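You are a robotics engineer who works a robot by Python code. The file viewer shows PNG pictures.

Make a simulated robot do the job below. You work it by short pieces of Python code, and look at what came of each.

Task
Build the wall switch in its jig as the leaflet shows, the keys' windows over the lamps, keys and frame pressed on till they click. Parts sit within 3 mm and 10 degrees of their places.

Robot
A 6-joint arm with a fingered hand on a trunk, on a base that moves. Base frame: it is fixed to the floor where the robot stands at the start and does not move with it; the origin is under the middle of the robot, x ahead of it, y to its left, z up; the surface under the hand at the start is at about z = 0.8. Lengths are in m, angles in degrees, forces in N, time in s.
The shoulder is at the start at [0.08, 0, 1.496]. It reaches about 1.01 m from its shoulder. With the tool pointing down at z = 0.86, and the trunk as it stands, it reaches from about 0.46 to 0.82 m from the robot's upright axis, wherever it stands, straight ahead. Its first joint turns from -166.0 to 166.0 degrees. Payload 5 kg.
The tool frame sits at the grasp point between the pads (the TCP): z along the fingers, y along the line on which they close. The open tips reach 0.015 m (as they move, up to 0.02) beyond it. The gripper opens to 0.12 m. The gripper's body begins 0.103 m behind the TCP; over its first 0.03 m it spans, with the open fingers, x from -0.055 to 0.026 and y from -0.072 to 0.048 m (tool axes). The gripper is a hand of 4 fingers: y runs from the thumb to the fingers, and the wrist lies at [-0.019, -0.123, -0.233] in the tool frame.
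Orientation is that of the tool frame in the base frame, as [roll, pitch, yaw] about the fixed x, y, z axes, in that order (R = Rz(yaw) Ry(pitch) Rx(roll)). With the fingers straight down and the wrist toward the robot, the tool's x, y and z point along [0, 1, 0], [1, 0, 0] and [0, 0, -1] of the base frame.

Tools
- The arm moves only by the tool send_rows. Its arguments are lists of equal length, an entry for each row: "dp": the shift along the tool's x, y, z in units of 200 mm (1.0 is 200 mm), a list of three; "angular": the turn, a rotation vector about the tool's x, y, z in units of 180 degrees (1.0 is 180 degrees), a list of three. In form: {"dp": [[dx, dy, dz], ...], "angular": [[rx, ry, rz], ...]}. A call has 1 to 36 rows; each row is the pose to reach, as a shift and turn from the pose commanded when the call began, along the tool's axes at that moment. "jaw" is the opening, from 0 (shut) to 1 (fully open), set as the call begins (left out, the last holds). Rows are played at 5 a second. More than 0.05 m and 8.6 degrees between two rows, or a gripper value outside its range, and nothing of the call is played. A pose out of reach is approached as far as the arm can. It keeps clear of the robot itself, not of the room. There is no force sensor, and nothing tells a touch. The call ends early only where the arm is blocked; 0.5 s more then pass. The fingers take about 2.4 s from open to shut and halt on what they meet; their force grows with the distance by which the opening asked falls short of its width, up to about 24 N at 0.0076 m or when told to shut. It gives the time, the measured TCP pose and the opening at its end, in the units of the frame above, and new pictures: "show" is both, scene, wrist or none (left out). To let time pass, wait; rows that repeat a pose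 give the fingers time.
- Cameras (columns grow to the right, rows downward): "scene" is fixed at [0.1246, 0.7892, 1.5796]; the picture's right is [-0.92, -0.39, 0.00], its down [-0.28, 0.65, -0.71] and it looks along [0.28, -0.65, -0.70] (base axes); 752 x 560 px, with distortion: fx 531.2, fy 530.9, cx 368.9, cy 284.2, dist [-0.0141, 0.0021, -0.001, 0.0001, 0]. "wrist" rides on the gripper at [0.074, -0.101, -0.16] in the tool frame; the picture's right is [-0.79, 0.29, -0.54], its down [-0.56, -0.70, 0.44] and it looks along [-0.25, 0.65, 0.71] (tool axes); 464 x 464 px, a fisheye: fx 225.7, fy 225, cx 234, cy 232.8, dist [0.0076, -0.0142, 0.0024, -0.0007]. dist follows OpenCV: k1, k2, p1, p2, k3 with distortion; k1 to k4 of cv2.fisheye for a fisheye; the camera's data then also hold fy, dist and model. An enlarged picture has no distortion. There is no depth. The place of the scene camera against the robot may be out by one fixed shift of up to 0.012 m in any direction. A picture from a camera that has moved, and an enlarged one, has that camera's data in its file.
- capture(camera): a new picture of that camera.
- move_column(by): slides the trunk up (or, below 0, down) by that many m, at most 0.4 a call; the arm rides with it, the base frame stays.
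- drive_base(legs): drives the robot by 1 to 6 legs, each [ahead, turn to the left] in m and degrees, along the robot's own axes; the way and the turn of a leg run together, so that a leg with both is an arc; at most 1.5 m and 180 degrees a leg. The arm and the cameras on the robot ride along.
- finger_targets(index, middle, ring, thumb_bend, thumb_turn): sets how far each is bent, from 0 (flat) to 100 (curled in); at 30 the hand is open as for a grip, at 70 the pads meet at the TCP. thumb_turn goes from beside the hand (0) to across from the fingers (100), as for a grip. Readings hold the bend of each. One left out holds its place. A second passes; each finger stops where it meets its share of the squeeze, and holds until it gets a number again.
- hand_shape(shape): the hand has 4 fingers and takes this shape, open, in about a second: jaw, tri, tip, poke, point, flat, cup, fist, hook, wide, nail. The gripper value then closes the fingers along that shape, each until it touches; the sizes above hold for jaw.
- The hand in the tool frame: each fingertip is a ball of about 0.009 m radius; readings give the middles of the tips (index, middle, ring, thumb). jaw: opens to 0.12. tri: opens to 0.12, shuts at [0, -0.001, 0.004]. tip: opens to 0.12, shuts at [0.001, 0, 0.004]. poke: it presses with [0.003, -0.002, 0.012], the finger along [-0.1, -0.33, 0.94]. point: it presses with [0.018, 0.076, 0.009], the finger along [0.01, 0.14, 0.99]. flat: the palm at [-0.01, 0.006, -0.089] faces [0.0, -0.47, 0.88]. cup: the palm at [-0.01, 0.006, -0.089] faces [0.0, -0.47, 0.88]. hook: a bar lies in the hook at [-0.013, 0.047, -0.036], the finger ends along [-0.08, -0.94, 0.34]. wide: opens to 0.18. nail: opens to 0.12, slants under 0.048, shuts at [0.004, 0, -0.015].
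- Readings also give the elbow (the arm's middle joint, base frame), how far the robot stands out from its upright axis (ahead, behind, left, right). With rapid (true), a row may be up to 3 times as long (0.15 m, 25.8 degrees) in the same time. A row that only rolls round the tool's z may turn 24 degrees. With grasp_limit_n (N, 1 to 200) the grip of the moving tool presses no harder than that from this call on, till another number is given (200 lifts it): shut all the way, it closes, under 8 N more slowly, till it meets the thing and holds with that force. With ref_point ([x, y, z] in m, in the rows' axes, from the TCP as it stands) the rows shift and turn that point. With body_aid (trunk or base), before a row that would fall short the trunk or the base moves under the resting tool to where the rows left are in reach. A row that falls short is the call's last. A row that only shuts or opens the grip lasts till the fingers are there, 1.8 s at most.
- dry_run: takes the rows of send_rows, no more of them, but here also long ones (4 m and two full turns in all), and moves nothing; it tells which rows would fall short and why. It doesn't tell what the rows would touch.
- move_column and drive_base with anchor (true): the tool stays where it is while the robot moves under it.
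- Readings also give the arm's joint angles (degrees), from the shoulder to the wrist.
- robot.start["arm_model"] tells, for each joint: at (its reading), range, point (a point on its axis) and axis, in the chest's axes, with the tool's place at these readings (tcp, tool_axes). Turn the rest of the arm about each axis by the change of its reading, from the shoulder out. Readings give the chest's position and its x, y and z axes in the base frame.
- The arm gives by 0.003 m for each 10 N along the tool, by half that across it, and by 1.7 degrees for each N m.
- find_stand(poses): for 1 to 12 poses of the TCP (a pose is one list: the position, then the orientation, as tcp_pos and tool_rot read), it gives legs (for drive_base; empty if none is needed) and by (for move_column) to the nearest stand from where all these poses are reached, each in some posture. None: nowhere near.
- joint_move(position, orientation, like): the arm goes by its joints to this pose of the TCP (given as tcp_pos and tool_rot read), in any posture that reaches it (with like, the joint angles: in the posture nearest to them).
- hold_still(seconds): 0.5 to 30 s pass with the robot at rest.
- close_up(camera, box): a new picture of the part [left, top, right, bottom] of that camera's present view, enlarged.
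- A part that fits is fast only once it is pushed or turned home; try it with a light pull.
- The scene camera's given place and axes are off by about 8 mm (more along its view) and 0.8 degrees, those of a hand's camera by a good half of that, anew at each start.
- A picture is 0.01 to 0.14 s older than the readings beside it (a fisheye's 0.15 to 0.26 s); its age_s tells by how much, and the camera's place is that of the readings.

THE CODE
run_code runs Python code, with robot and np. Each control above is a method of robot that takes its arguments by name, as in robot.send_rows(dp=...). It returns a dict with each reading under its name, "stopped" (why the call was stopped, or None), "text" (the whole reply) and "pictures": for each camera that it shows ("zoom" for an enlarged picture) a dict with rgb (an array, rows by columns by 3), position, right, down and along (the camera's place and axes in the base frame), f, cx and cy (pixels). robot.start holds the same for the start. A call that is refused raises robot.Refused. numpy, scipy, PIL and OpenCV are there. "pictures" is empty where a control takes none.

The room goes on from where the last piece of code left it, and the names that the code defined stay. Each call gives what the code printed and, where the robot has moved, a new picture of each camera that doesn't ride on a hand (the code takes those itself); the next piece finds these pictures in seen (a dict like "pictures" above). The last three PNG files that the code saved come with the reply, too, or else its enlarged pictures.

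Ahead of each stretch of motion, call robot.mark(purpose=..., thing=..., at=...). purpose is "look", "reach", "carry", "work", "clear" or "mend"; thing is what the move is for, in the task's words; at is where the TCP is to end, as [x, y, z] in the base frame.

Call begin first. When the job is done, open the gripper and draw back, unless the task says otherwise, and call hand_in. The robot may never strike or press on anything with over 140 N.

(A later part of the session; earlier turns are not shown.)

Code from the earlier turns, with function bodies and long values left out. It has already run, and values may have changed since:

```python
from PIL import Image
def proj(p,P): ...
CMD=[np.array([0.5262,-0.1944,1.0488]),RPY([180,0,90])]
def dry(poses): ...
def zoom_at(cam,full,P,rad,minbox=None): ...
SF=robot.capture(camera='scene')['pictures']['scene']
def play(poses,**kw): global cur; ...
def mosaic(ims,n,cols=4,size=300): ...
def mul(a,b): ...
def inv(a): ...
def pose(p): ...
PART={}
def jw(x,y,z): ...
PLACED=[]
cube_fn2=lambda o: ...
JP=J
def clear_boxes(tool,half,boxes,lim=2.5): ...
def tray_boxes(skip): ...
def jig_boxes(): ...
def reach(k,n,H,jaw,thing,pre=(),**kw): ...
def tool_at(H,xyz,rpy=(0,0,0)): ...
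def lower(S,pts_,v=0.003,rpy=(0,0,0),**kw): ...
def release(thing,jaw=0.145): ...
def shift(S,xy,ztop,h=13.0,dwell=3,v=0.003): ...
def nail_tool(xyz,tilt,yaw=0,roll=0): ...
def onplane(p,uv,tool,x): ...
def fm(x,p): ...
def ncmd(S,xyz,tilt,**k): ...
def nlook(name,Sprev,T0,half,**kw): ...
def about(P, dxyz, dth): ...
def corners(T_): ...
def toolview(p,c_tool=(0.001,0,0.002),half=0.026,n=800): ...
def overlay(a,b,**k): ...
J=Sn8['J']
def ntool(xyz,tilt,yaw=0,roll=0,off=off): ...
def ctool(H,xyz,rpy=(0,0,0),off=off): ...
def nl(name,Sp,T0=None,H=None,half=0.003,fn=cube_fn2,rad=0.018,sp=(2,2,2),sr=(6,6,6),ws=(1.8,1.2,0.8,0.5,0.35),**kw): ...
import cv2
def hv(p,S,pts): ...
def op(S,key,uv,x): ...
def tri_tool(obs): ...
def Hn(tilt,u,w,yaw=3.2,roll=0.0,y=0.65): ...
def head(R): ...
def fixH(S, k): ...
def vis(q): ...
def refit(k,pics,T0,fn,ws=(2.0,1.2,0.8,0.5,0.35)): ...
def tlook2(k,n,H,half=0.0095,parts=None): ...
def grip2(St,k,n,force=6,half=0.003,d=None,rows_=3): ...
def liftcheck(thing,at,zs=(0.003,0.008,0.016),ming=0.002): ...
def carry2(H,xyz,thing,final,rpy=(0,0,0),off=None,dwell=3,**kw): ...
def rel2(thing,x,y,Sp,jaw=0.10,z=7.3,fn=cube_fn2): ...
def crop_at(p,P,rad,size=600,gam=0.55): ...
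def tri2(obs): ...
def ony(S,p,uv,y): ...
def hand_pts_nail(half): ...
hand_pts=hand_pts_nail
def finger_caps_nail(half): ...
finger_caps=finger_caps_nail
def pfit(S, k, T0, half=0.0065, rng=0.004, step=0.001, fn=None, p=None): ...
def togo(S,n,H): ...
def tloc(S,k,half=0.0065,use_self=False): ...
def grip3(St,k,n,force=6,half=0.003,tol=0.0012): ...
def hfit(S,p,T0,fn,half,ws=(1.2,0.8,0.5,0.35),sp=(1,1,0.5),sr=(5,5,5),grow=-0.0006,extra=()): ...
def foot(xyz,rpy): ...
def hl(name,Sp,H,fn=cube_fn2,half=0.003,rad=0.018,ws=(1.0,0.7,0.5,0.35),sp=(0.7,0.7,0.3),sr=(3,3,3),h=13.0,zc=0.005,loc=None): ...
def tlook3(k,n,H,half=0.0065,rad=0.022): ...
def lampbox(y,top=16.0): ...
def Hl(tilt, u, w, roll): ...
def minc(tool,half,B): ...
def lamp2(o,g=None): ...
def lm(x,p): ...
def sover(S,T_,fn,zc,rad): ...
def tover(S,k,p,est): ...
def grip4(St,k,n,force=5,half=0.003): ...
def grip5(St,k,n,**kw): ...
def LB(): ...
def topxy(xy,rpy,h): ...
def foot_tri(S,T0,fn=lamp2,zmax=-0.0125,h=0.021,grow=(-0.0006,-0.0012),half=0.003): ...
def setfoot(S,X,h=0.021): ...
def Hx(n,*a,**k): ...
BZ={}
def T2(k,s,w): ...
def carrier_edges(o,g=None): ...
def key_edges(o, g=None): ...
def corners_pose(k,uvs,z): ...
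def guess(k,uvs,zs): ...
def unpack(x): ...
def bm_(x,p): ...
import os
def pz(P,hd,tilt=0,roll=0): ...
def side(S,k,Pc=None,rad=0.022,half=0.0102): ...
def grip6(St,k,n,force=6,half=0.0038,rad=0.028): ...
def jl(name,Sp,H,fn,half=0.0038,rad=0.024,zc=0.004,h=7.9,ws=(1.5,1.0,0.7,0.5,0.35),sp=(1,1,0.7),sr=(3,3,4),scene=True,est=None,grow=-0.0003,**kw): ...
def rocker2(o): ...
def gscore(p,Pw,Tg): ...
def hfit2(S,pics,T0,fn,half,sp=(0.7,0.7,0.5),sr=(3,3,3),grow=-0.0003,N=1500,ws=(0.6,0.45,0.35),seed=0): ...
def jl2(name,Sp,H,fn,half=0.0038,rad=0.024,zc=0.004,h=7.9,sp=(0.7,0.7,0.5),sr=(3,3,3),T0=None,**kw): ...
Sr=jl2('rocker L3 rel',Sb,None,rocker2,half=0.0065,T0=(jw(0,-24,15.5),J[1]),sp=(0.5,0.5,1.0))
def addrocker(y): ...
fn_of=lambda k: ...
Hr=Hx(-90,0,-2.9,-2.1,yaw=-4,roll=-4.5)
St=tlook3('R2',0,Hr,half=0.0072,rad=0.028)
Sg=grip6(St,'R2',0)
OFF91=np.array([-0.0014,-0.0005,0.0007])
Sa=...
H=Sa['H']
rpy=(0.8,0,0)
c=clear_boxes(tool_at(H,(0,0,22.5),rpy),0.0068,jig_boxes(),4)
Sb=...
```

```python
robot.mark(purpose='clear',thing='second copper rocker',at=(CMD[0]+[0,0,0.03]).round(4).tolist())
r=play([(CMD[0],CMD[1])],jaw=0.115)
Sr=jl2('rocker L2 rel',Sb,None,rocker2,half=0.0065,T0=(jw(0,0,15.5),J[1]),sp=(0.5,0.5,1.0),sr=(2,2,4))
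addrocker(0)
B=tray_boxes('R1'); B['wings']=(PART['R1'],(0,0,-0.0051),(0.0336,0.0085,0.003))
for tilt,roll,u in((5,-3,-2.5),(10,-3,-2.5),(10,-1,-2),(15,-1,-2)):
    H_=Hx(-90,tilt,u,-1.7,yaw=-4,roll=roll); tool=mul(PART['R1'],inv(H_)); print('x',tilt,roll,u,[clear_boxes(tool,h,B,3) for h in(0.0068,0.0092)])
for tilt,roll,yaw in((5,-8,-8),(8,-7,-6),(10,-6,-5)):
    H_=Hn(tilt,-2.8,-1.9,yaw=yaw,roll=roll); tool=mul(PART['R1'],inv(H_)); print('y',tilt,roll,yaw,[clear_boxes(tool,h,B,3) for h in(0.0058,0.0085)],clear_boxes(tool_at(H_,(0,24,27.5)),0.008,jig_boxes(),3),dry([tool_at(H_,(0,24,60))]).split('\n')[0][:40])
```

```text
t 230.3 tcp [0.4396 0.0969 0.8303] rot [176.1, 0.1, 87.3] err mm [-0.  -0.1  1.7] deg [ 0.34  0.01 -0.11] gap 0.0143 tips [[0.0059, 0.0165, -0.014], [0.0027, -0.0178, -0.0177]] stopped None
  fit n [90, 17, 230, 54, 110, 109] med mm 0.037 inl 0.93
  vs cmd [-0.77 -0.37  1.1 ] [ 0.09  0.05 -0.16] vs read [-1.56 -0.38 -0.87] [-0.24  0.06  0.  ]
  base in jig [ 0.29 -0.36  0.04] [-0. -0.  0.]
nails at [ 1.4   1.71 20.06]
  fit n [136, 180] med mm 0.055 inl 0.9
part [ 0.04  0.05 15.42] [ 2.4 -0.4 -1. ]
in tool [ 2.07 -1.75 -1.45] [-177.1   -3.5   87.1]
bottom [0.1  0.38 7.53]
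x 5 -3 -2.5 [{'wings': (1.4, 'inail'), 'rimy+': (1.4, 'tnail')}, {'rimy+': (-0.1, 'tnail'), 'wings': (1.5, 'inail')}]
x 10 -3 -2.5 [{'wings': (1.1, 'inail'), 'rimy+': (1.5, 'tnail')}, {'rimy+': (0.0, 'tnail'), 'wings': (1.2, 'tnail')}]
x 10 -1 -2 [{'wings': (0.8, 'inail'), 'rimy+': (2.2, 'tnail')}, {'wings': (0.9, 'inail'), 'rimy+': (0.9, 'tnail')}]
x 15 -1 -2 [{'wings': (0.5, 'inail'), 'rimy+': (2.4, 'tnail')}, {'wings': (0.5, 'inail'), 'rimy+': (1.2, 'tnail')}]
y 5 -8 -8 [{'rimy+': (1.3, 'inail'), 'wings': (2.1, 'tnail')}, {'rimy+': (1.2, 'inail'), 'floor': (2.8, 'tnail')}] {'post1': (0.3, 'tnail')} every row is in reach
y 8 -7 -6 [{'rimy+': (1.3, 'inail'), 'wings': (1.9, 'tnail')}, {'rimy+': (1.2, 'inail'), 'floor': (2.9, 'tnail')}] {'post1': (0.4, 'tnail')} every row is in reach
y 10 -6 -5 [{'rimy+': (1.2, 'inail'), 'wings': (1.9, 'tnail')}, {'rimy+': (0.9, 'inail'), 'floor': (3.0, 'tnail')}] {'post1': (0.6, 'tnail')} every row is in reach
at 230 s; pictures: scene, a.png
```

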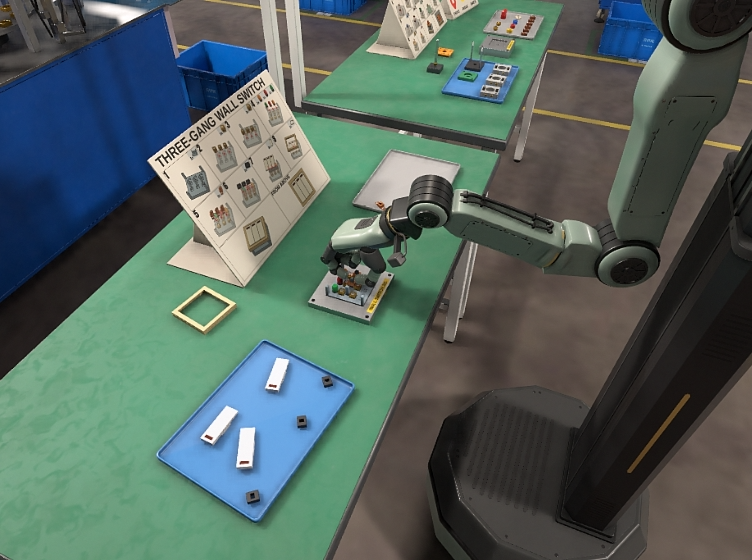

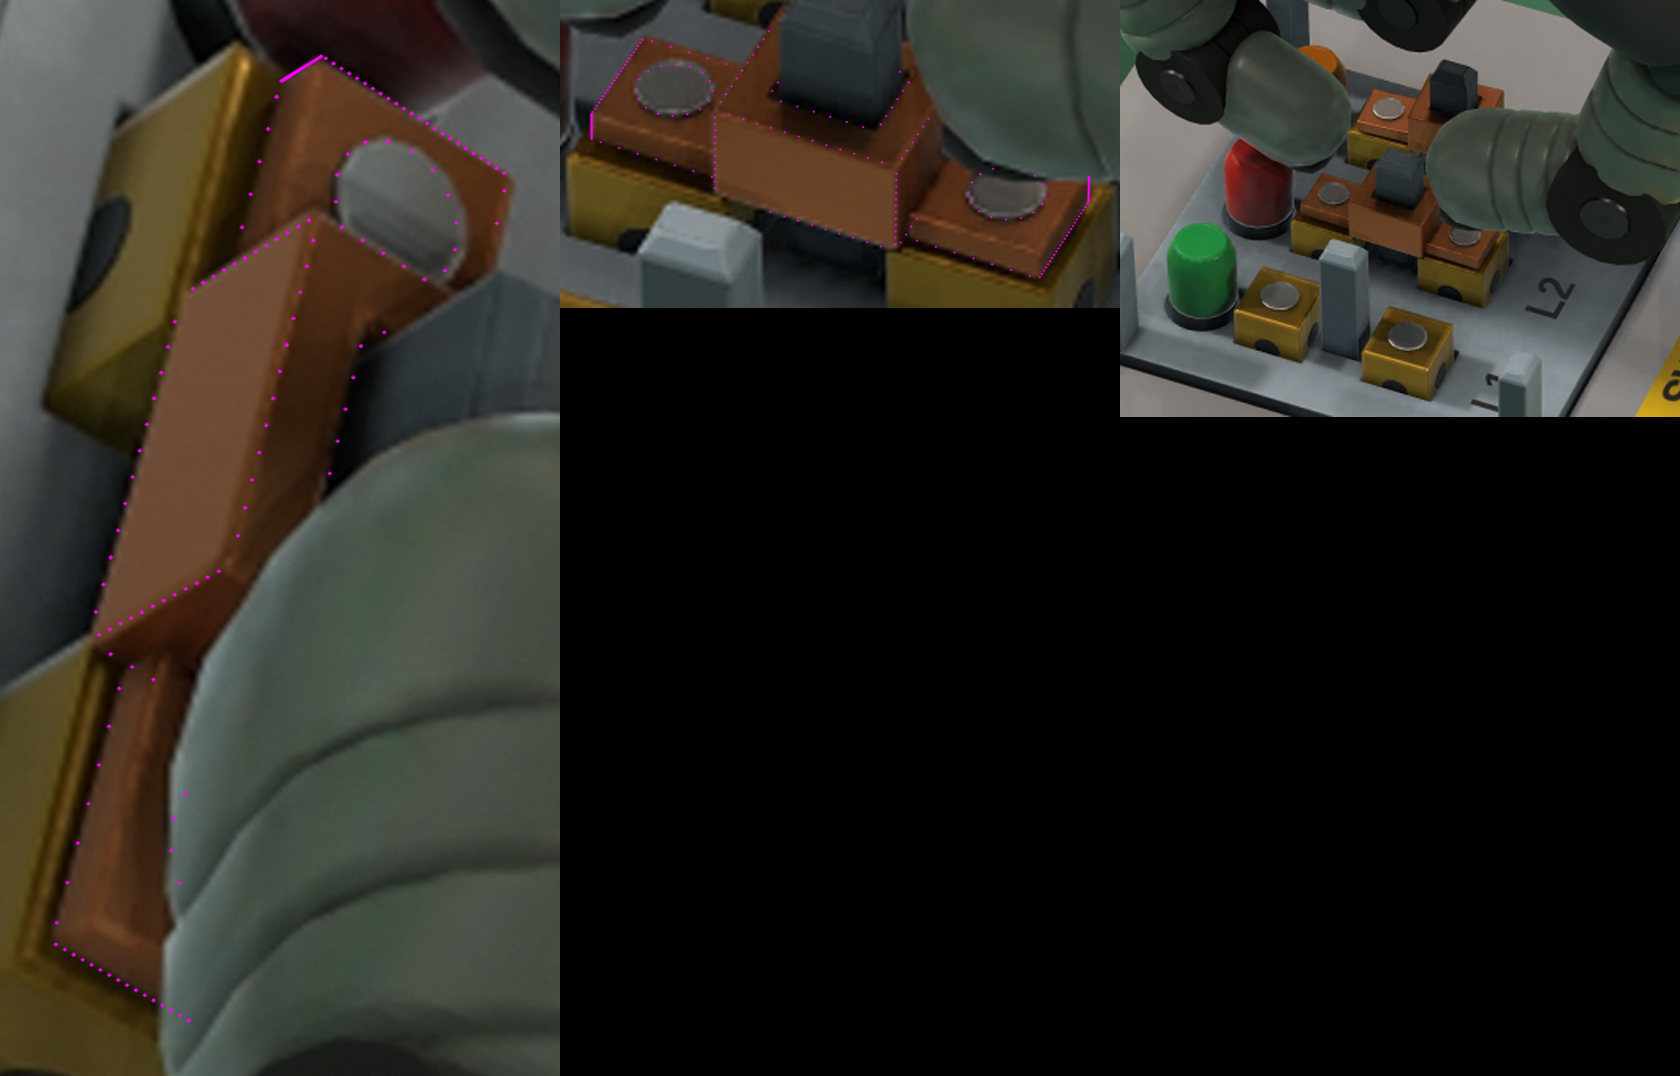

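```python
Hr=Hx(-90,8,-2.2,-1.7,yaw=-4,roll=-2,y=1.0); OFFT=np.array([0.0012,-0.0002,0.0002])
print(clear_boxes(mul(PART['R1'],inv(Hr)),0.0095,B,3),clear_boxes(tool_at(Hr,(0,24,24)),0.009,jig_boxes(),3),dry([tool_at(Hr,(0,24,60)),tool_at(Hr,(0,24,23))]).split('\n')[0])
r=reach('R1',0,Hr,0.115,'third copper rocker',up0=0.015,up1=0.02,v0=0.008)
St=tlook3('R1',0,Hr,half=0.0065,rad=0.028)
mosaic([pfit.im,side(St,'R1',half=0.0097)],'a.png',2,650)
```

```text
{'rimy+': (0.4, 'tnail'), 'wings': (1.2, 'inail')} {} every row is in reach
17 rows
t 233.9 tcp [ 0.4924 -0.189   0.8049] rot [178.4, -7.9, 52.3] err mm [0.1 0.7 1.7] deg [ 0.16  0.37 -0.12] gap 0.0142 tips [[0.0059, 0.0165, -0.014], [0.0035, -0.018, -0.0158]] stopped None
read-cmd [-0.01  1.03  1.93]
  fit n [48] med mm 0.047 inl 0.78
  est [ 0.4899 -0.1854  0.8119] vs cmd [-2.36  4.36  8.69] [ 15.43 -11.57   0.43] vs est0 [-2.8   3.95  7.78]
  fit n [41] med mm 0.075 inl 0.75
part moved [1.9 1.6 0. ] -1.4
to go mm [ 5.42 -2.98 -8.49] deg [-15.29  11.76  -1.83] nails in part [-5.31 -0.77  7.4 ]
at 234 s; pictures: scene, a.png
```

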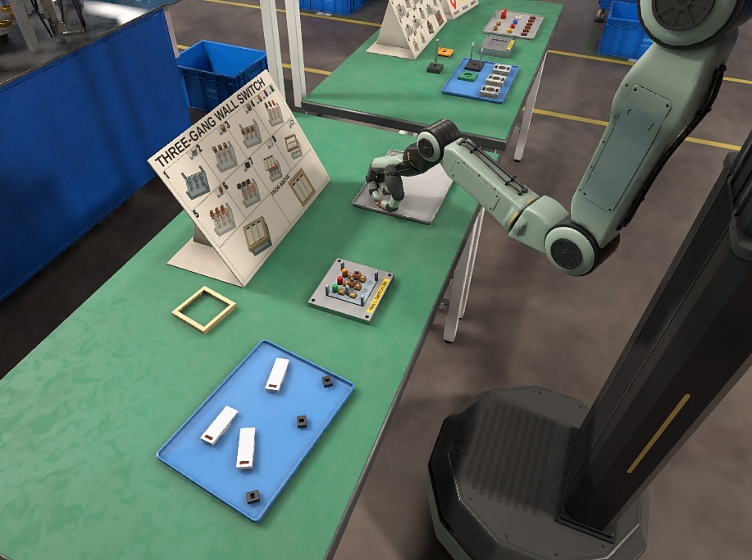

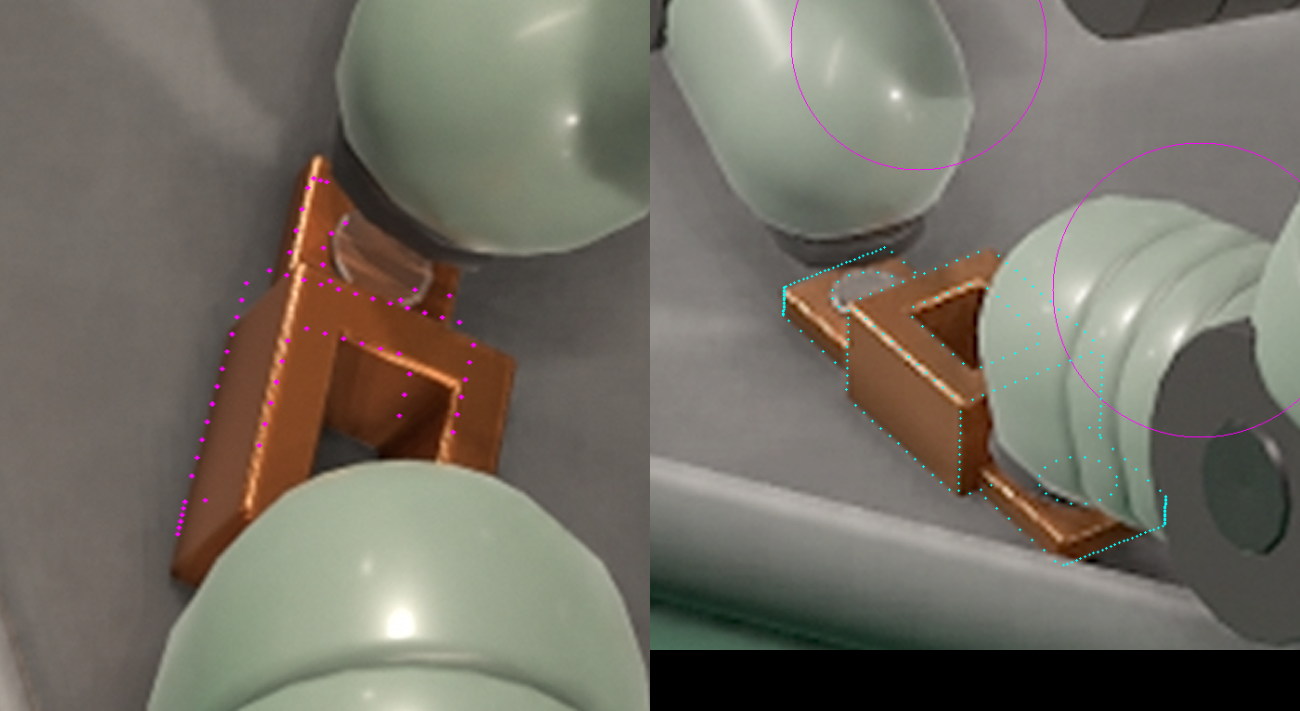

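```python
def ball_fit(S,p,half):
    # image-plane shift of the two fingertip balls in a scene picture, against the model
    est=S['est']; o=pose(p)[0]; out=[]
    return out
def tloc2(S,k,half,z=None):
    # shift only: the part stays where it was measured, the hand's height is given
    e0=S['est0']; S['est']=(np.r_[e0[0][:2],e0[0][2] if z is None else z],e0[1])
    Tn=pfit(S,k,PART[k],half); S['est']=(S['est'][0]-(Tn[0]-PART[k][0]),S['est'][1]); S['P']=(PART[k][0],Tn[1]); print('est-cmd',((S['est'][0]-S['cmd'][0])*1000).round(2))
ims=[]
for dz in(0.0,0.001):
    tloc2(St,'R1',0.0065,z=St['cmd'][0][2]+dz); togo(St,0,Hr); ims.append(side(St,'R1',half=0.0097))
mosaic([pfit.im]+ims,'a.png',3,600)
```

```text
fit n [84] med mm 0.056 inl 0.9
part moved [-0.03  1.61  0.  ] -0.3
est-cmd [ 0.47 -1.19  0.  ]
to go mm [0.72 0.99 0.2 ] deg [-0.25 -0.25 -0.2 ] nails in part [ 0.98  0.97 -1.9 ]
  fit n [80] med mm 0.071 inl 0.88
part moved [0.36 0.95 0.  ] -0.6
est-cmd [ 0.08 -0.54  1.  ]
to go mm [ 1.11  0.33 -0.8 ] deg [-0.25 -0.25 -0.47] nails in part [ 0.29  1.29 -0.9 ]
at 234 s; pictures: a.png
```

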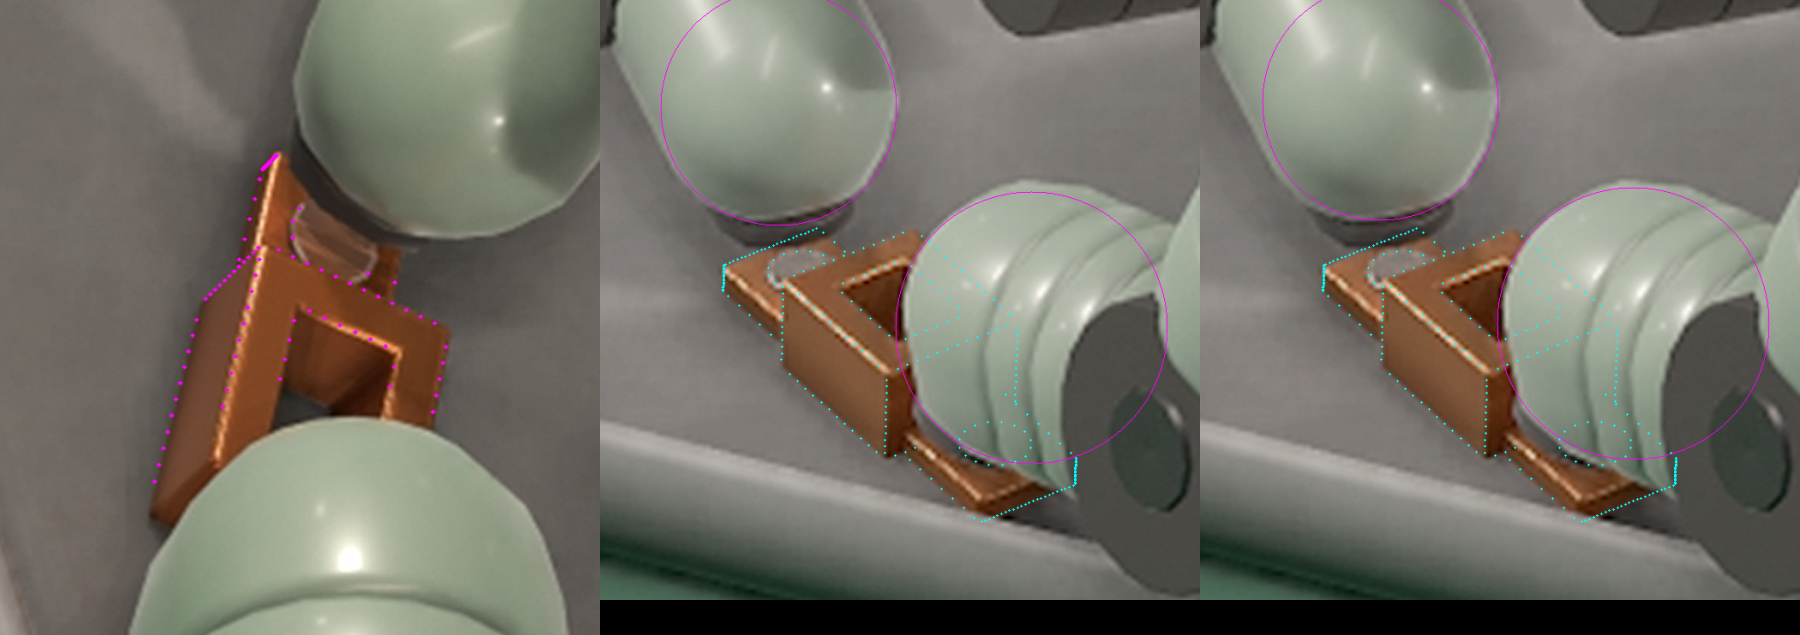

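```python
St['d']=np.array([0.0011,0.0004,-0.0008])
Sg=grip6(St,'R1',0); H=Sg['H']; os.replace('a.png','g.png')
OFF91=np.array([-0.001,-0.0002,0.0009])
if liftcheck('third copper rocker',tool_at(H,(0,24,25))[0]-OFF91):
    r=carry2(H,(0,24,35),'third copper rocker',(0,24,25),off=OFF91,up0=0.012,up1=0.012)
    Sa=jl2('rocker L1',Sr,H,rocker2,sp=(0.9,0.9,0.8))
```

```text
t 235.0 tcp [ 0.4916 -0.1885  0.8035] rot [178.4, -7.9, 52.3] err mm [-1.8  0.8  1.1] deg [ 0.16  0.37 -0.12] gap 0.0066 tips [[0.0055, 0.0112, -0.014], [0.0024, -0.0161, -0.0162]] stopped None
[74.0, 95.0, 97.0, 48.0, 100.0]
  fit n [40] med mm 0.05 inl 0.91
part moved [-0.07  0.66  0.  ] -0.8
in tool [ 2.24 -1.44 -7.97] [172.1  -2.   87.2]
nails in part [ 1.38  1.75 -1.7 ]
t 235.9 tcp [ 0.4933 -0.1901  0.8187] rot [178.3, -7.9, 52.3] err mm [-0.1 -0.8  0.3] deg [ 0.1   0.3  -0.13] gap 0.0064 tips [[0.0055, 0.0112, -0.014], [0.0024, -0.0149, -0.0161]] stopped None
18 rows
t 239.6 tcp [0.4382 0.1228 0.8435] rot [178.8, -8.2, 88.1] err mm [-1.  1.  2.] deg [ 0.19  0.41 -0.27] gap 0.0061 tips [[0.0055, 0.0112, -0.014], [0.0024, -0.0149, -0.0161]] stopped None
  fit n [37, 3, 174, 58, 95, 96] med mm 0.048 inl 0.96
  vs cmd [-2.1   0.14  1.22] [ 0.12  0.43 -0.24] vs read [-1.93 -0.85 -0.46] [-0.13  0.06  0.04]
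  base in jig [ 0.23 -0.29  0.23] [ 0.  -0.   0.1]
nails at [ 0.42 26.04 33.44]
  fit n [62, 130] med mm 0.086 inl 0.79
part [-1.13 24.5  35.61] [2.  1.  1.5]
in tool [ 2.5  -1.62 -8.4 ] [173.9  -2.8  85.6]
bottom [-1.27 24.77 27.71]
at 240 s; pictures: scene, g.png, a.png
```

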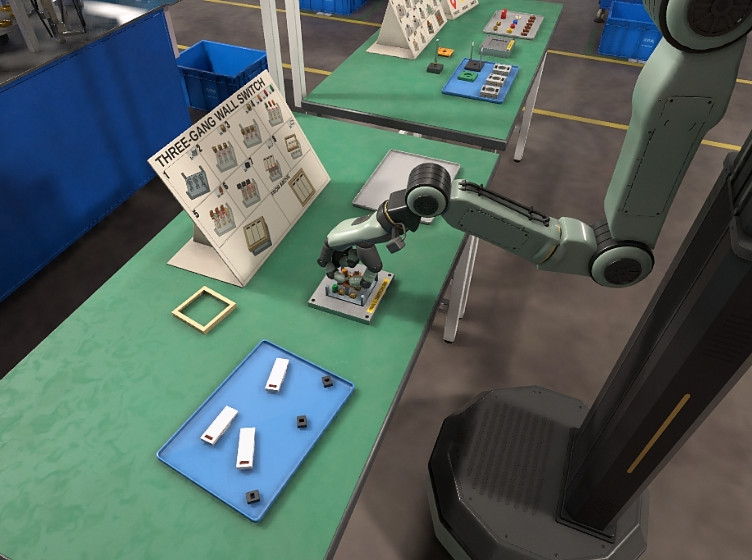

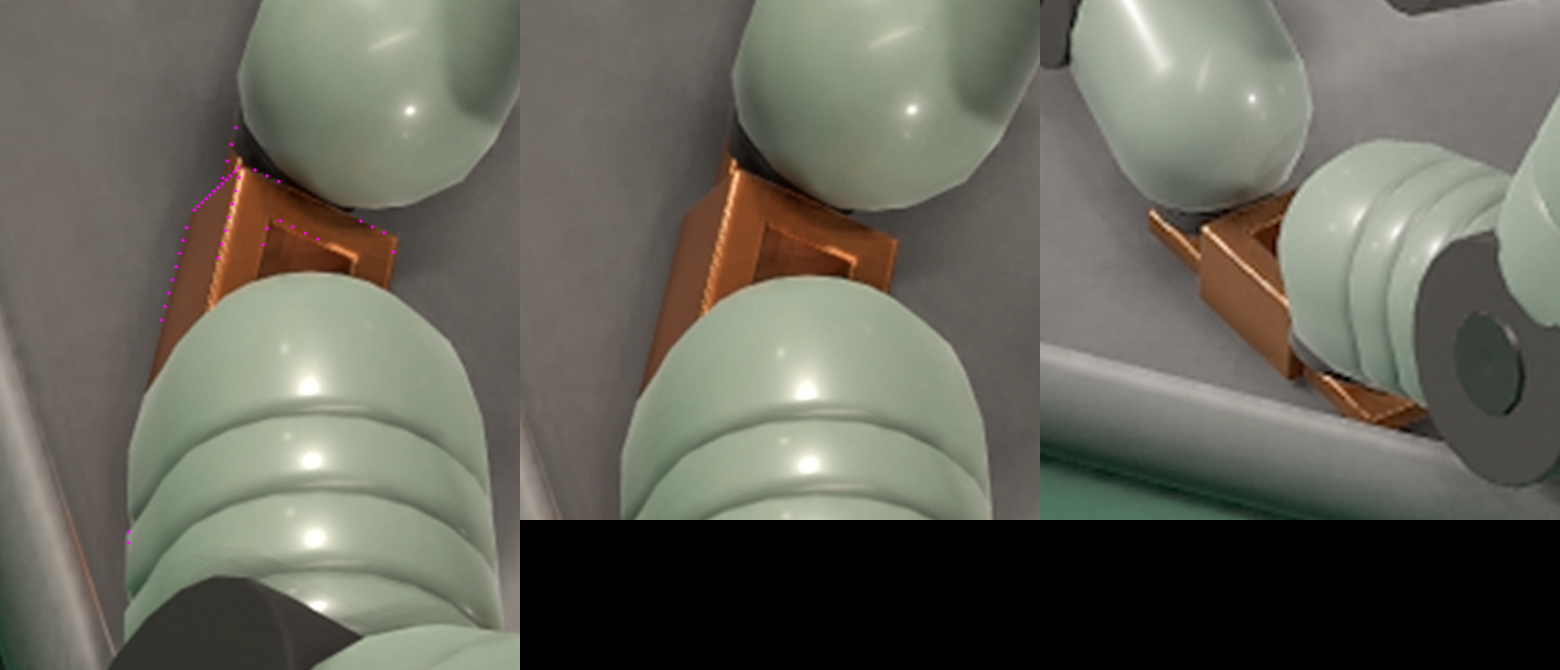

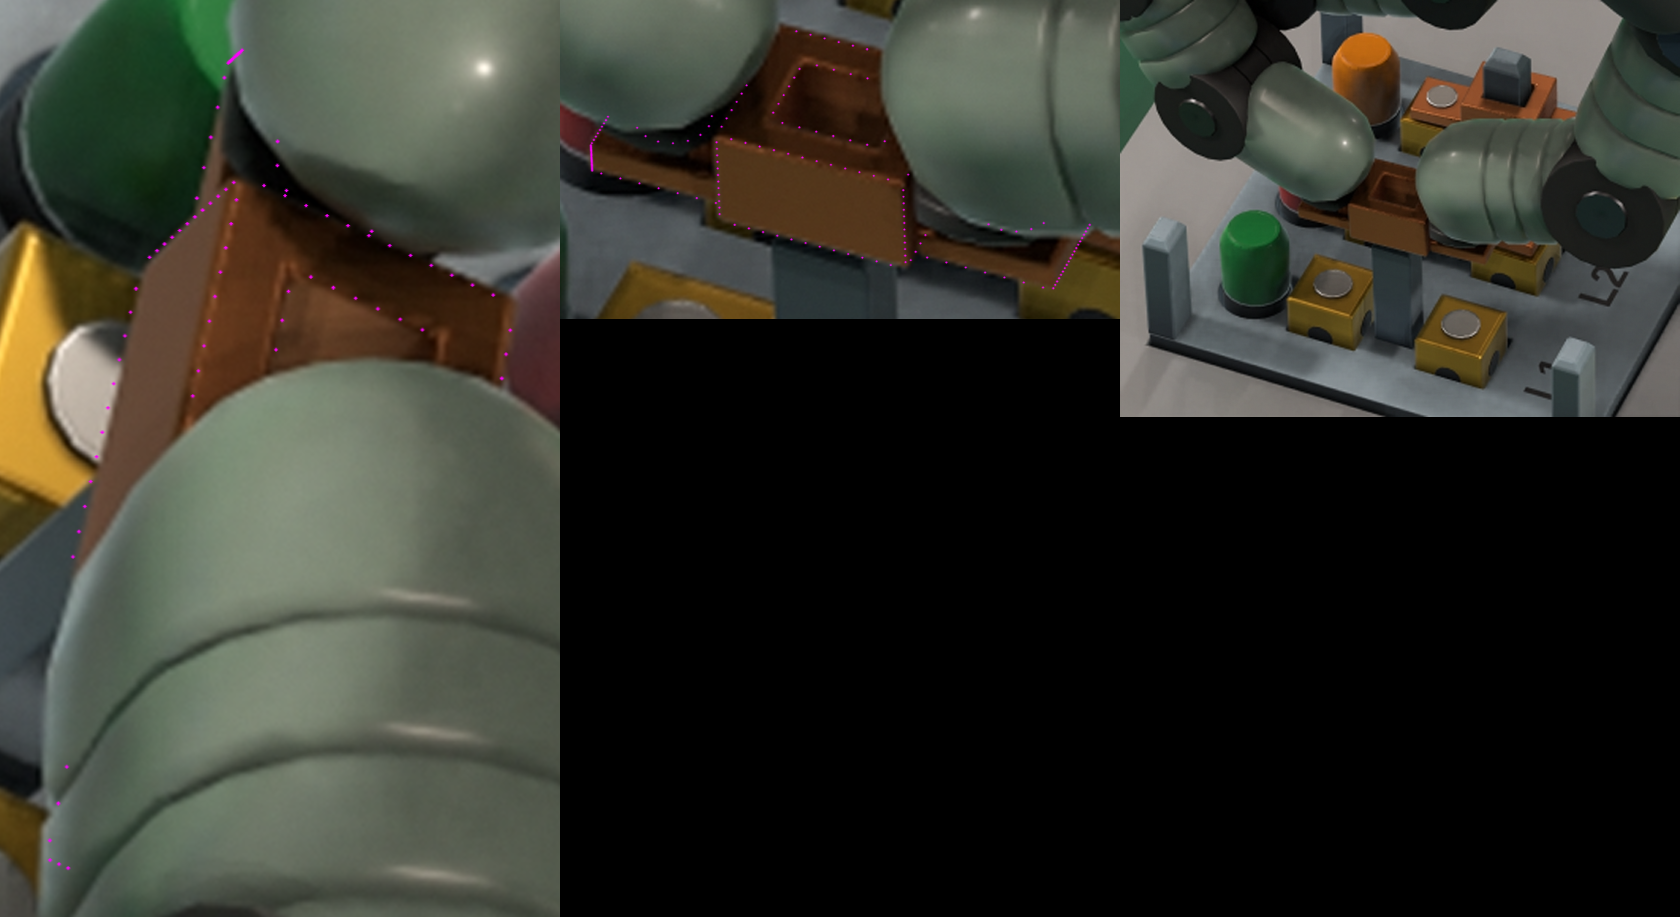

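```python
H=Sa['H']; rpy=(1,0.5,0.5)
for z in(23,24,25): print(z,clear_boxes(tool_at(H,(0,24,z),rpy),0.0068,jig_boxes(),4),clear_boxes(tool_at(H,(0,24,z),rpy),0.009,jig_boxes(),4))
zf=[z for z in(23,24,25,26) if all(v[0]>1.2 for h in(0.0068,0.009) for v in clear_boxes(tool_at(H,(0,24,z),rpy),h,jig_boxes(),4).values())][0]
r=lower(Sa,[(-0.1,24,33.3),(-0.1,24,29.5),(-0.1,24,zf)],v=0.004,rpy=rpy,dwell=2)
Sb=jl2('rocker L1 on',Sa,H,rocker2)
e=mul(inv(J),Sb['T'])
if e[0][2]<0.0265 and np.linalg.norm(e[0][:2]-[0,0.024])<0.0012:
    robot.mark(purpose='clear',thing='third copper rocker',at=(CMD[0]+[0,0,0.03]).round(4).tolist())
    r=play([(CMD[0],CMD[1])],jaw=0.115)
    Sr=jl2('rocker L1 rel',Sb,None,rocker2,half=0.0065,T0=(jw(0,24,15.5),J[1]),sp=(0.5,0.5,1.0),sr=(2,2,4))
    mosaic([Sr['scene']['cube']['rgb'],Sr['z']['base']['rgb']],'a.png',2,600)
```

```text
23 {'post0': (2.2, 'tnail'), 'post3': (2.3, 'idisc')} {'placed7': (3.7, 'inail'), 'post3': (1.6, 'idisc')}
24 {'post0': (2.2, 'tnail'), 'post3': (3.3, 'idisc')} {'post3': (2.6, 'idisc')}
25 {'post0': (2.2, 'tnail')} {'post3': (3.6, 'idisc')}
t 240.9 tcp [0.4396 0.1219 0.8306] rot [177.8, -7.1, 87.8] err mm [-0.7  0.7  1.6] deg [-0.02  0.01  0.24] gap 0.0061 tips [[0.0055, 0.0112, -0.014], [0.0024, -0.0149, -0.0161]] stopped None
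  fit n [35, 1, 167, 53, 85, 87] med mm 0.038 inl 0.94
  vs cmd [-1.58  0.1   1.33] [-0.06  0.11  0.2 ] vs read [-1.73 -1.35  0.31] [-0.11  0.07 -0.04]
  base in jig [ 0.35 -0.41  0.01] [-0. -0.  0.]
nails at [ 1.82 25.56 21.15]
  fit n [62, 127] med mm 0.058 inl 0.87
part [ 0.31 24.26 23.54] [-0.7  2.7  1.2]
in tool [ 2.71 -1.54 -8.59] [172.4  -5.3  85.7]
bottom [-0.06 24.15 15.65]
t 242.4 tcp [0.4411 0.1222 0.8312] rot [177.8, -7.1, 87.8] err mm [0.8 1.  2.2] deg [-0.02  0.01  0.24] gap 0.0143 tips [[0.0044, 0.0163, -0.0146], [0.0033, -0.0165, -0.016]] stopped None
  fit n [40, 3, 175, 58, 81, 89] med mm 0.047 inl 0.93
  vs cmd [-0.82 -0.1   0.44] [-0.09  0.16  0.2 ] vs read [-1.49 -1.39 -1.88] [-0.14  0.08 -0.05]
  base in jig [ 0.25 -0.26  0.28] [-0.  -0.   0.1]
nails at [ 2.7  25.2  19.99]
  fit n [119, 184] med mm 0.072 inl 0.8
part [-0.12 23.83 15.27] [ 1.6 -0.4  2.6]
in tool [ 1.7  -3.09 -1.6 ] [174.9  -2.4  83.9]
bottom [-0.08 24.05  7.37]
at 242 s; pictures: scene, a.png
```

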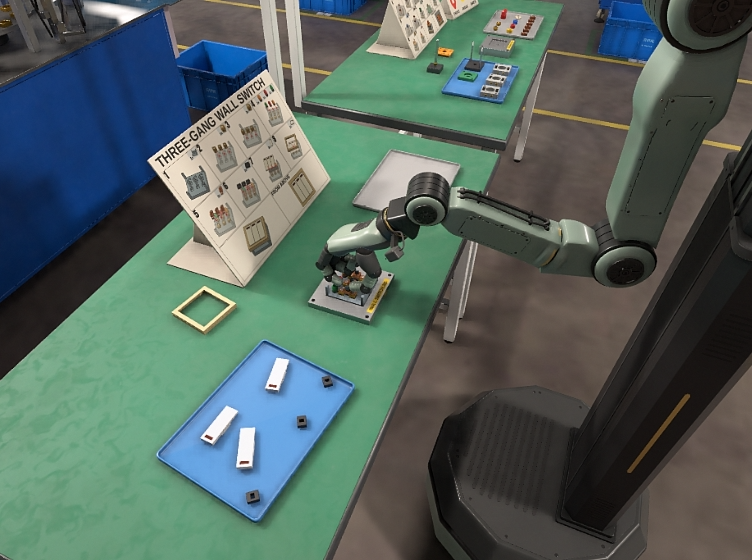

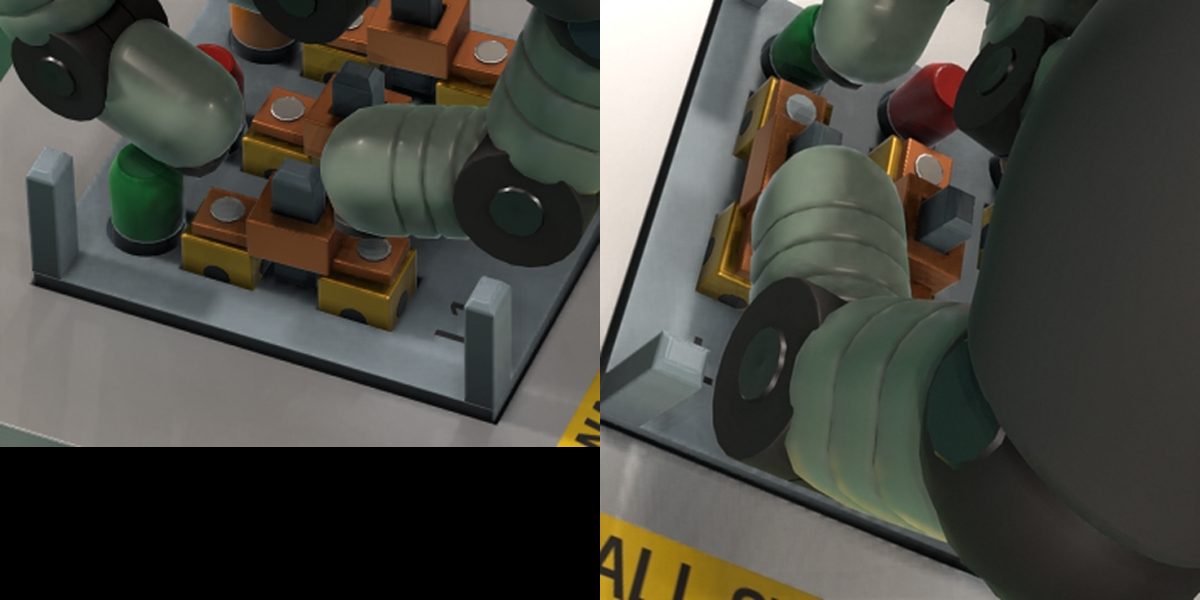

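```python
import inspect
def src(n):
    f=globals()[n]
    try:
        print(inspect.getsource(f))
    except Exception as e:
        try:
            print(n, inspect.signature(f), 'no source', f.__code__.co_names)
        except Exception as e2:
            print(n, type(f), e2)
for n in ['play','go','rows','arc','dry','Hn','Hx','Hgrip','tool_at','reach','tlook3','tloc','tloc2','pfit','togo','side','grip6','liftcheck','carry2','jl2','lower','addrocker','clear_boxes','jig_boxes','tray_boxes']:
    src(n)
```

```text
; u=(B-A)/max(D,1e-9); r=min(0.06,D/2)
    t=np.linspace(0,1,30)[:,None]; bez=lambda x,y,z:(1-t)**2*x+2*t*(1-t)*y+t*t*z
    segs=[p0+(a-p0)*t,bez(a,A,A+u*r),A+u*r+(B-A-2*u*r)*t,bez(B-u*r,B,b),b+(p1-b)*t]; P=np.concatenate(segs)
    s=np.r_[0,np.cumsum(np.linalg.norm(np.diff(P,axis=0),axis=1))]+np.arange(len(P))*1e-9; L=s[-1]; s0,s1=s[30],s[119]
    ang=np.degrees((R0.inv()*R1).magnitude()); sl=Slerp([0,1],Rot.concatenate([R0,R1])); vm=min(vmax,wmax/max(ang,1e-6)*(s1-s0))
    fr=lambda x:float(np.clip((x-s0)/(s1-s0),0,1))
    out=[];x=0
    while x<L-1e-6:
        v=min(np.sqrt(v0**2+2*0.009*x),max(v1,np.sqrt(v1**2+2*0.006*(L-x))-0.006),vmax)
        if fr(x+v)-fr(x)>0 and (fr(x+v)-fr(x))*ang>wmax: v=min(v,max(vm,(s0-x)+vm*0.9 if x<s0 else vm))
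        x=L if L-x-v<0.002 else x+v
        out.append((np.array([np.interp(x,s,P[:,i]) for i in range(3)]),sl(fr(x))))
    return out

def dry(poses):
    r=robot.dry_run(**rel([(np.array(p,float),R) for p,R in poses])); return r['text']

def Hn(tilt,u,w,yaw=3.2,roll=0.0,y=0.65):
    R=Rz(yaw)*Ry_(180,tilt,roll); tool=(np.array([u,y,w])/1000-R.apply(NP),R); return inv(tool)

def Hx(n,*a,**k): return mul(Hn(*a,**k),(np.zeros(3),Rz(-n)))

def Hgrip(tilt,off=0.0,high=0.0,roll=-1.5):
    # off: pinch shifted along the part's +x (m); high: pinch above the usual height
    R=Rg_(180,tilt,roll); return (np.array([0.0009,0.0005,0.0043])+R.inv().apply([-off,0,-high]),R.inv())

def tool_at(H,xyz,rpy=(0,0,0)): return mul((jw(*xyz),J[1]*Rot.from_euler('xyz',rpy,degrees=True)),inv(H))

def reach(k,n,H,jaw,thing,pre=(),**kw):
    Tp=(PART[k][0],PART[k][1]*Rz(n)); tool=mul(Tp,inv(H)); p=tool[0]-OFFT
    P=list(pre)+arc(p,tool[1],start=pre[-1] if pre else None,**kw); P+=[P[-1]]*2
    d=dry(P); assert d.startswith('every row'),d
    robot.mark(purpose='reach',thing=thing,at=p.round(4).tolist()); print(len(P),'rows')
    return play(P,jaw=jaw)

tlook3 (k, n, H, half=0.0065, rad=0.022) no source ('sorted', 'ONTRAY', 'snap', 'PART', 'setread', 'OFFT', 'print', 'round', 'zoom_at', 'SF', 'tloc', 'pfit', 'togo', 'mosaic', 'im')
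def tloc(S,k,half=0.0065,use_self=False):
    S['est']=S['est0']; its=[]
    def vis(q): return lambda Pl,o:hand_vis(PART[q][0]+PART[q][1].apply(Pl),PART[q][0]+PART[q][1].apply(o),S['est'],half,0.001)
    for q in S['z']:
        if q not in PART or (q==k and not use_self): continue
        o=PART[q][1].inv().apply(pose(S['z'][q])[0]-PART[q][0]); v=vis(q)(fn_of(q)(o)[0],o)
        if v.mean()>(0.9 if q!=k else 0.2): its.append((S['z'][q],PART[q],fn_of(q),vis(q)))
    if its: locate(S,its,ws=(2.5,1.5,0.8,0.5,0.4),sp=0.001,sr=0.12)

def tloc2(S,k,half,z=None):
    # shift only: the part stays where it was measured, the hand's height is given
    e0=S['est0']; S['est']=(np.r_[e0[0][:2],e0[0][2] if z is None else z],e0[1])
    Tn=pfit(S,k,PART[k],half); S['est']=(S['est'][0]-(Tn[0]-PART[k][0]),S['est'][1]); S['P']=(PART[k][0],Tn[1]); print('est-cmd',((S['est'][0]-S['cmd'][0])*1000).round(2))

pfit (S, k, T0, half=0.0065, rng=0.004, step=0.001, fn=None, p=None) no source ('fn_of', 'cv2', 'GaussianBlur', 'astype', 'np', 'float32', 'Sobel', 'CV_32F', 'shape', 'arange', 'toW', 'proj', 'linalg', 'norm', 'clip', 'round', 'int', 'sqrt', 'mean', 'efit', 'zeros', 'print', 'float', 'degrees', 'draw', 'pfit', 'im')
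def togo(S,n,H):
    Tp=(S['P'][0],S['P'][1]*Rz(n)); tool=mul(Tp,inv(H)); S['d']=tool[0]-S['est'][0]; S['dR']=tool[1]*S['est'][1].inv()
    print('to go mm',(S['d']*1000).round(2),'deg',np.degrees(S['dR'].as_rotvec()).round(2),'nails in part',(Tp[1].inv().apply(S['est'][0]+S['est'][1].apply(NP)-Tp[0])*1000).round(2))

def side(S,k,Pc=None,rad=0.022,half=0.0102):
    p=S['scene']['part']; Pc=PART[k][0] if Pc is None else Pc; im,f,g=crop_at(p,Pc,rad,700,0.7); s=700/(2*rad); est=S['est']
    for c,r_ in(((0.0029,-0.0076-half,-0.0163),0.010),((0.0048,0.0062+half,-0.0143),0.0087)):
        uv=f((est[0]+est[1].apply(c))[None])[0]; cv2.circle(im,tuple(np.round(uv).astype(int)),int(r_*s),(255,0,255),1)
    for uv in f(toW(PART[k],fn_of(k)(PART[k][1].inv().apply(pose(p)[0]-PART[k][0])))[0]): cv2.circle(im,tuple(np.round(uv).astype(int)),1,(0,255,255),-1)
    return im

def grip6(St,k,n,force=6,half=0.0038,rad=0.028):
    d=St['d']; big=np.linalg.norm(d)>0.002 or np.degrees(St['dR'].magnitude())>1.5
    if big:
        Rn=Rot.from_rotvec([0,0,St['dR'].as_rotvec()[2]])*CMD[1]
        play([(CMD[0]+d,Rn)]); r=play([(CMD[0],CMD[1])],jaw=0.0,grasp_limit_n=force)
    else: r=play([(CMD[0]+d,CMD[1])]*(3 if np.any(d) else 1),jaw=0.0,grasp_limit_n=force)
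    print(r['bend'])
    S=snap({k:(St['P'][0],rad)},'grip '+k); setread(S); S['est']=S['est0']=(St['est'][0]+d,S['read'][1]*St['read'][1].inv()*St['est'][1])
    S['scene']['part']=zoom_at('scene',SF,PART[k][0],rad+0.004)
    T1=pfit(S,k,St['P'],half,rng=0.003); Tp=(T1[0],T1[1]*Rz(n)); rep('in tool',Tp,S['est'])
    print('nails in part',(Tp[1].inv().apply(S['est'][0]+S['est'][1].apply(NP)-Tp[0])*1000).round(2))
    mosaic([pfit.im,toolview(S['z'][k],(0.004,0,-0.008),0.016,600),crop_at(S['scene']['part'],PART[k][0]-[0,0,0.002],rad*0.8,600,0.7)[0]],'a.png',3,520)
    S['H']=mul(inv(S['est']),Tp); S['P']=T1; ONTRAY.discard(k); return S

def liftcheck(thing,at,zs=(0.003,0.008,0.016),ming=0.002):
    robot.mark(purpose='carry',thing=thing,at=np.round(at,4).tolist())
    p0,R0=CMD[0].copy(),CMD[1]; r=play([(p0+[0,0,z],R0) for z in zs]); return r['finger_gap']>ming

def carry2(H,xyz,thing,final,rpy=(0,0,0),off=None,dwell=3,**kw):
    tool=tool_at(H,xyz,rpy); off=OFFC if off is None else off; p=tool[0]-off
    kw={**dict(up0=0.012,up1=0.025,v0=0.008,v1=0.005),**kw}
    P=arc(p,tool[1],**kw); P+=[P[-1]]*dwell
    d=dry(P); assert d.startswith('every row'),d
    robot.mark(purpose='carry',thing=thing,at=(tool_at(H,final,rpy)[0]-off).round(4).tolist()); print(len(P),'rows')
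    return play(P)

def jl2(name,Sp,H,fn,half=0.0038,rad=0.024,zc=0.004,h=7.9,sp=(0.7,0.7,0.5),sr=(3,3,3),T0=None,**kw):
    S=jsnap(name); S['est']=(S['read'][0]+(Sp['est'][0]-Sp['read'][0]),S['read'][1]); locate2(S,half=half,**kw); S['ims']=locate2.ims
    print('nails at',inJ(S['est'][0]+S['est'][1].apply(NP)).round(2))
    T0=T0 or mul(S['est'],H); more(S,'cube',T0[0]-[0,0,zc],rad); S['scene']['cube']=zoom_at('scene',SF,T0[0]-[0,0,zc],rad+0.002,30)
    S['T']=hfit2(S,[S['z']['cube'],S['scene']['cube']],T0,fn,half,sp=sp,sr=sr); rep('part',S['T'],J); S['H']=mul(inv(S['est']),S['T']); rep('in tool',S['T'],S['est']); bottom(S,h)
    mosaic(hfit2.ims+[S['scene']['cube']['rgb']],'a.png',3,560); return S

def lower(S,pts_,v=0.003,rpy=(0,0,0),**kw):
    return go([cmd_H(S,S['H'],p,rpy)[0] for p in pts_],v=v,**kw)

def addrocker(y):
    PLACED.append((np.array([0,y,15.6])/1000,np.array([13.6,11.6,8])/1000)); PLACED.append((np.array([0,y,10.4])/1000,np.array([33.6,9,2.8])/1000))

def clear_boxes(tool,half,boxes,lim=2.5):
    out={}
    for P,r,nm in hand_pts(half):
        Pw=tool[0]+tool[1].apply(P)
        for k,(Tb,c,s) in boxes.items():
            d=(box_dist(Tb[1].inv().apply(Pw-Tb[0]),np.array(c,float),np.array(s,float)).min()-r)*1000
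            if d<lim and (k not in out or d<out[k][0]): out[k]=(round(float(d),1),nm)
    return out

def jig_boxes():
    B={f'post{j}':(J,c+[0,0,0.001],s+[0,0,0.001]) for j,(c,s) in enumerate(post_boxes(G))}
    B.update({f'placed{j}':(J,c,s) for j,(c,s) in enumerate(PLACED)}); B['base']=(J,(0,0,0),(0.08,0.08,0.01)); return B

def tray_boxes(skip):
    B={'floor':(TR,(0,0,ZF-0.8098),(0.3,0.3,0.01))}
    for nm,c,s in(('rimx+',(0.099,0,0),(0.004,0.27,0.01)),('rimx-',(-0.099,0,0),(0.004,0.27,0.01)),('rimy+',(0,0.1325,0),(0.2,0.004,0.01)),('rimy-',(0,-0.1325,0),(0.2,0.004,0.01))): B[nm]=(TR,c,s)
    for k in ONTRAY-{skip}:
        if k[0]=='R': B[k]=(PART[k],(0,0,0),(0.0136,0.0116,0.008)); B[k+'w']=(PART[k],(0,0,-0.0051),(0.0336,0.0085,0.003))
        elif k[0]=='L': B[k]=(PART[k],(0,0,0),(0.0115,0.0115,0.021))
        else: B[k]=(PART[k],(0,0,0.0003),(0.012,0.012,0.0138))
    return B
at 242 s; pictures: none, as the robot has not moved
```

```python
addrocker(24)
sc=robot.capture(camera='scene')['pictures']['scene']
Image.fromarray(sc['rgb']).save('a.png')
zt=zoom_at('scene',SF,(0.45,0.43,0.806),0.17)
Image.fromarray(zt['rgb']).save('b.png')
zj=zoom_at('scene',SF,JP[0]+[0,0,0.01],0.065)
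Image.fromarray(zj['rgb']).save('c.png')
print(zt['rgb'].shape, CMD, cur['joint angles'])
print([k for k in BZ])
```

```text
(561, 752, 3) [array([0.4403, 0.1212, 0.829 ]), Rotation.from_matrix(array([[ 0.0423,  0.9981,  0.0438],
                            [ 0.9914, -0.0474,  0.122 ],
                            [ 0.1239,  0.0382, -0.9916]]))] [-15.4, -10.4, 0.0, 119.6, -6.1, -70.0, 20.2]
['K1', 'K2', 'K3', 'C1', 'C2', 'C3', 'FR']
at 242 s; pictures: a.png, b.png, c.png
```

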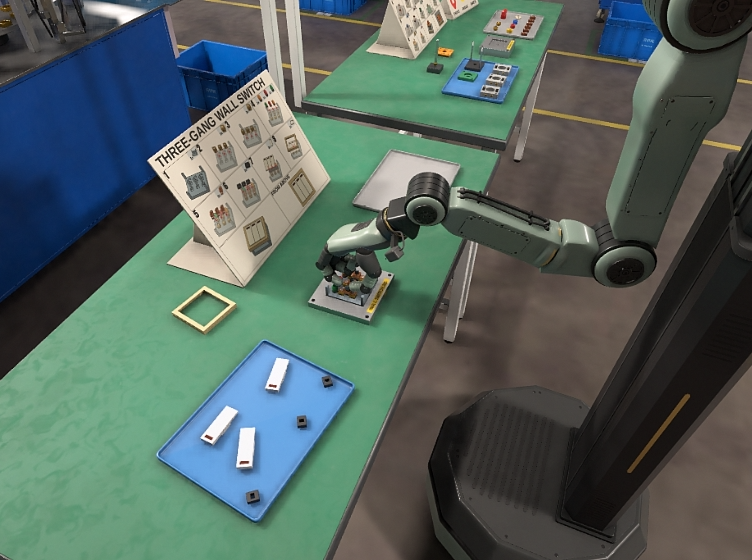

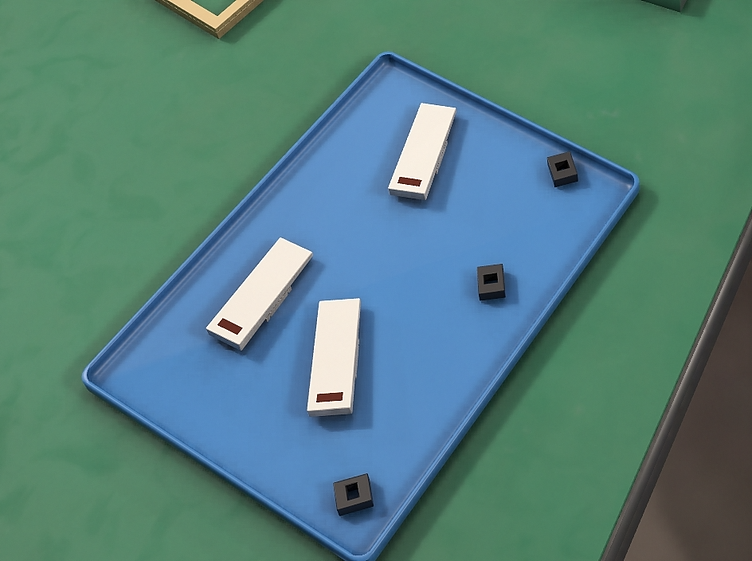

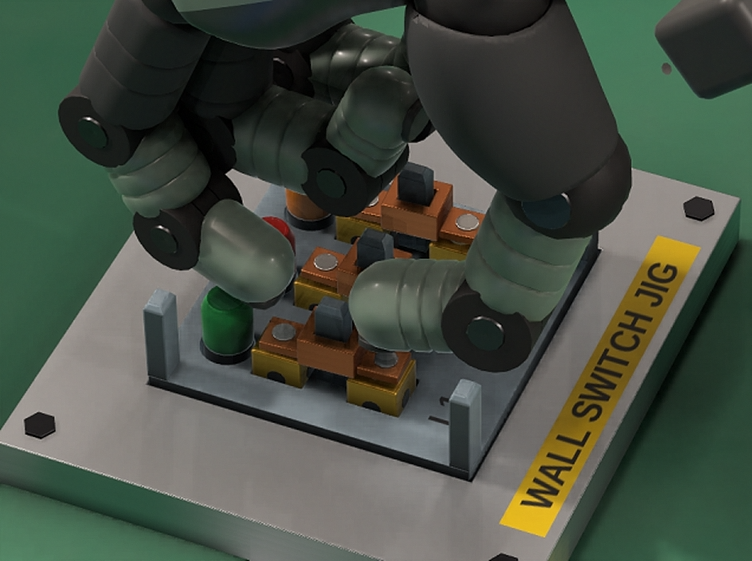

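```python
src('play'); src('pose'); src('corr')
zt=zoom_at('scene',SF,(0.44,0.44,0.806),0.19)
Image.fromarray(cv2.resize(zt['rgb'],None,fx=2,fy=2,interpolation=cv2.INTER_CUBIC)).save('b.png')
for k in ['C1','C2','C3','K1','K2','K3']: print(k,PART[k][0],PART[k][1].as_euler('xyz',degrees=True).round(1),proj(zt,PART[k][0]).round(1))
print(hand_pts, finger_caps)
```

```text
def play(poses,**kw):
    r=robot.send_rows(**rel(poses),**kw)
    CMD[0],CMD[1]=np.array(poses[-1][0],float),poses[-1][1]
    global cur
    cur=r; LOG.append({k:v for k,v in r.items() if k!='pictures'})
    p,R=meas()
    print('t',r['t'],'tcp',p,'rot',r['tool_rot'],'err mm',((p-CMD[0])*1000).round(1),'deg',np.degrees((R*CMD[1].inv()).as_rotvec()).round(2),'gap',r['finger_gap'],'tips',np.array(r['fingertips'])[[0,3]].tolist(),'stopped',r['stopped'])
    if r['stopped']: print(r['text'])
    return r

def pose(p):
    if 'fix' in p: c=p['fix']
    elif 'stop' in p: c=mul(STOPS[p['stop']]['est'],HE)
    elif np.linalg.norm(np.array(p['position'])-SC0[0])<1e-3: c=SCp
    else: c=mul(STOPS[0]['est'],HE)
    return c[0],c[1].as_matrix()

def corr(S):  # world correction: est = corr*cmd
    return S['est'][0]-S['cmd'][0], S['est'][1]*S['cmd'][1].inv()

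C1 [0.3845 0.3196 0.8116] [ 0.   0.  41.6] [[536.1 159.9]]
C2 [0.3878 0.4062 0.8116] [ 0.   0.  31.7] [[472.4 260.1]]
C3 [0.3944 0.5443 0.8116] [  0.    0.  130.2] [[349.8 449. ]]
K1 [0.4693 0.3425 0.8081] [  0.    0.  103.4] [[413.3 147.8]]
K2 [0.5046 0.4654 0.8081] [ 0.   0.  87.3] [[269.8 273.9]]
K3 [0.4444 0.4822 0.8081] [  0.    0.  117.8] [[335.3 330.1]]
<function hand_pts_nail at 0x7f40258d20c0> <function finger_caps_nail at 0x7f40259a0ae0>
at 242 s; pictures: b.png
```

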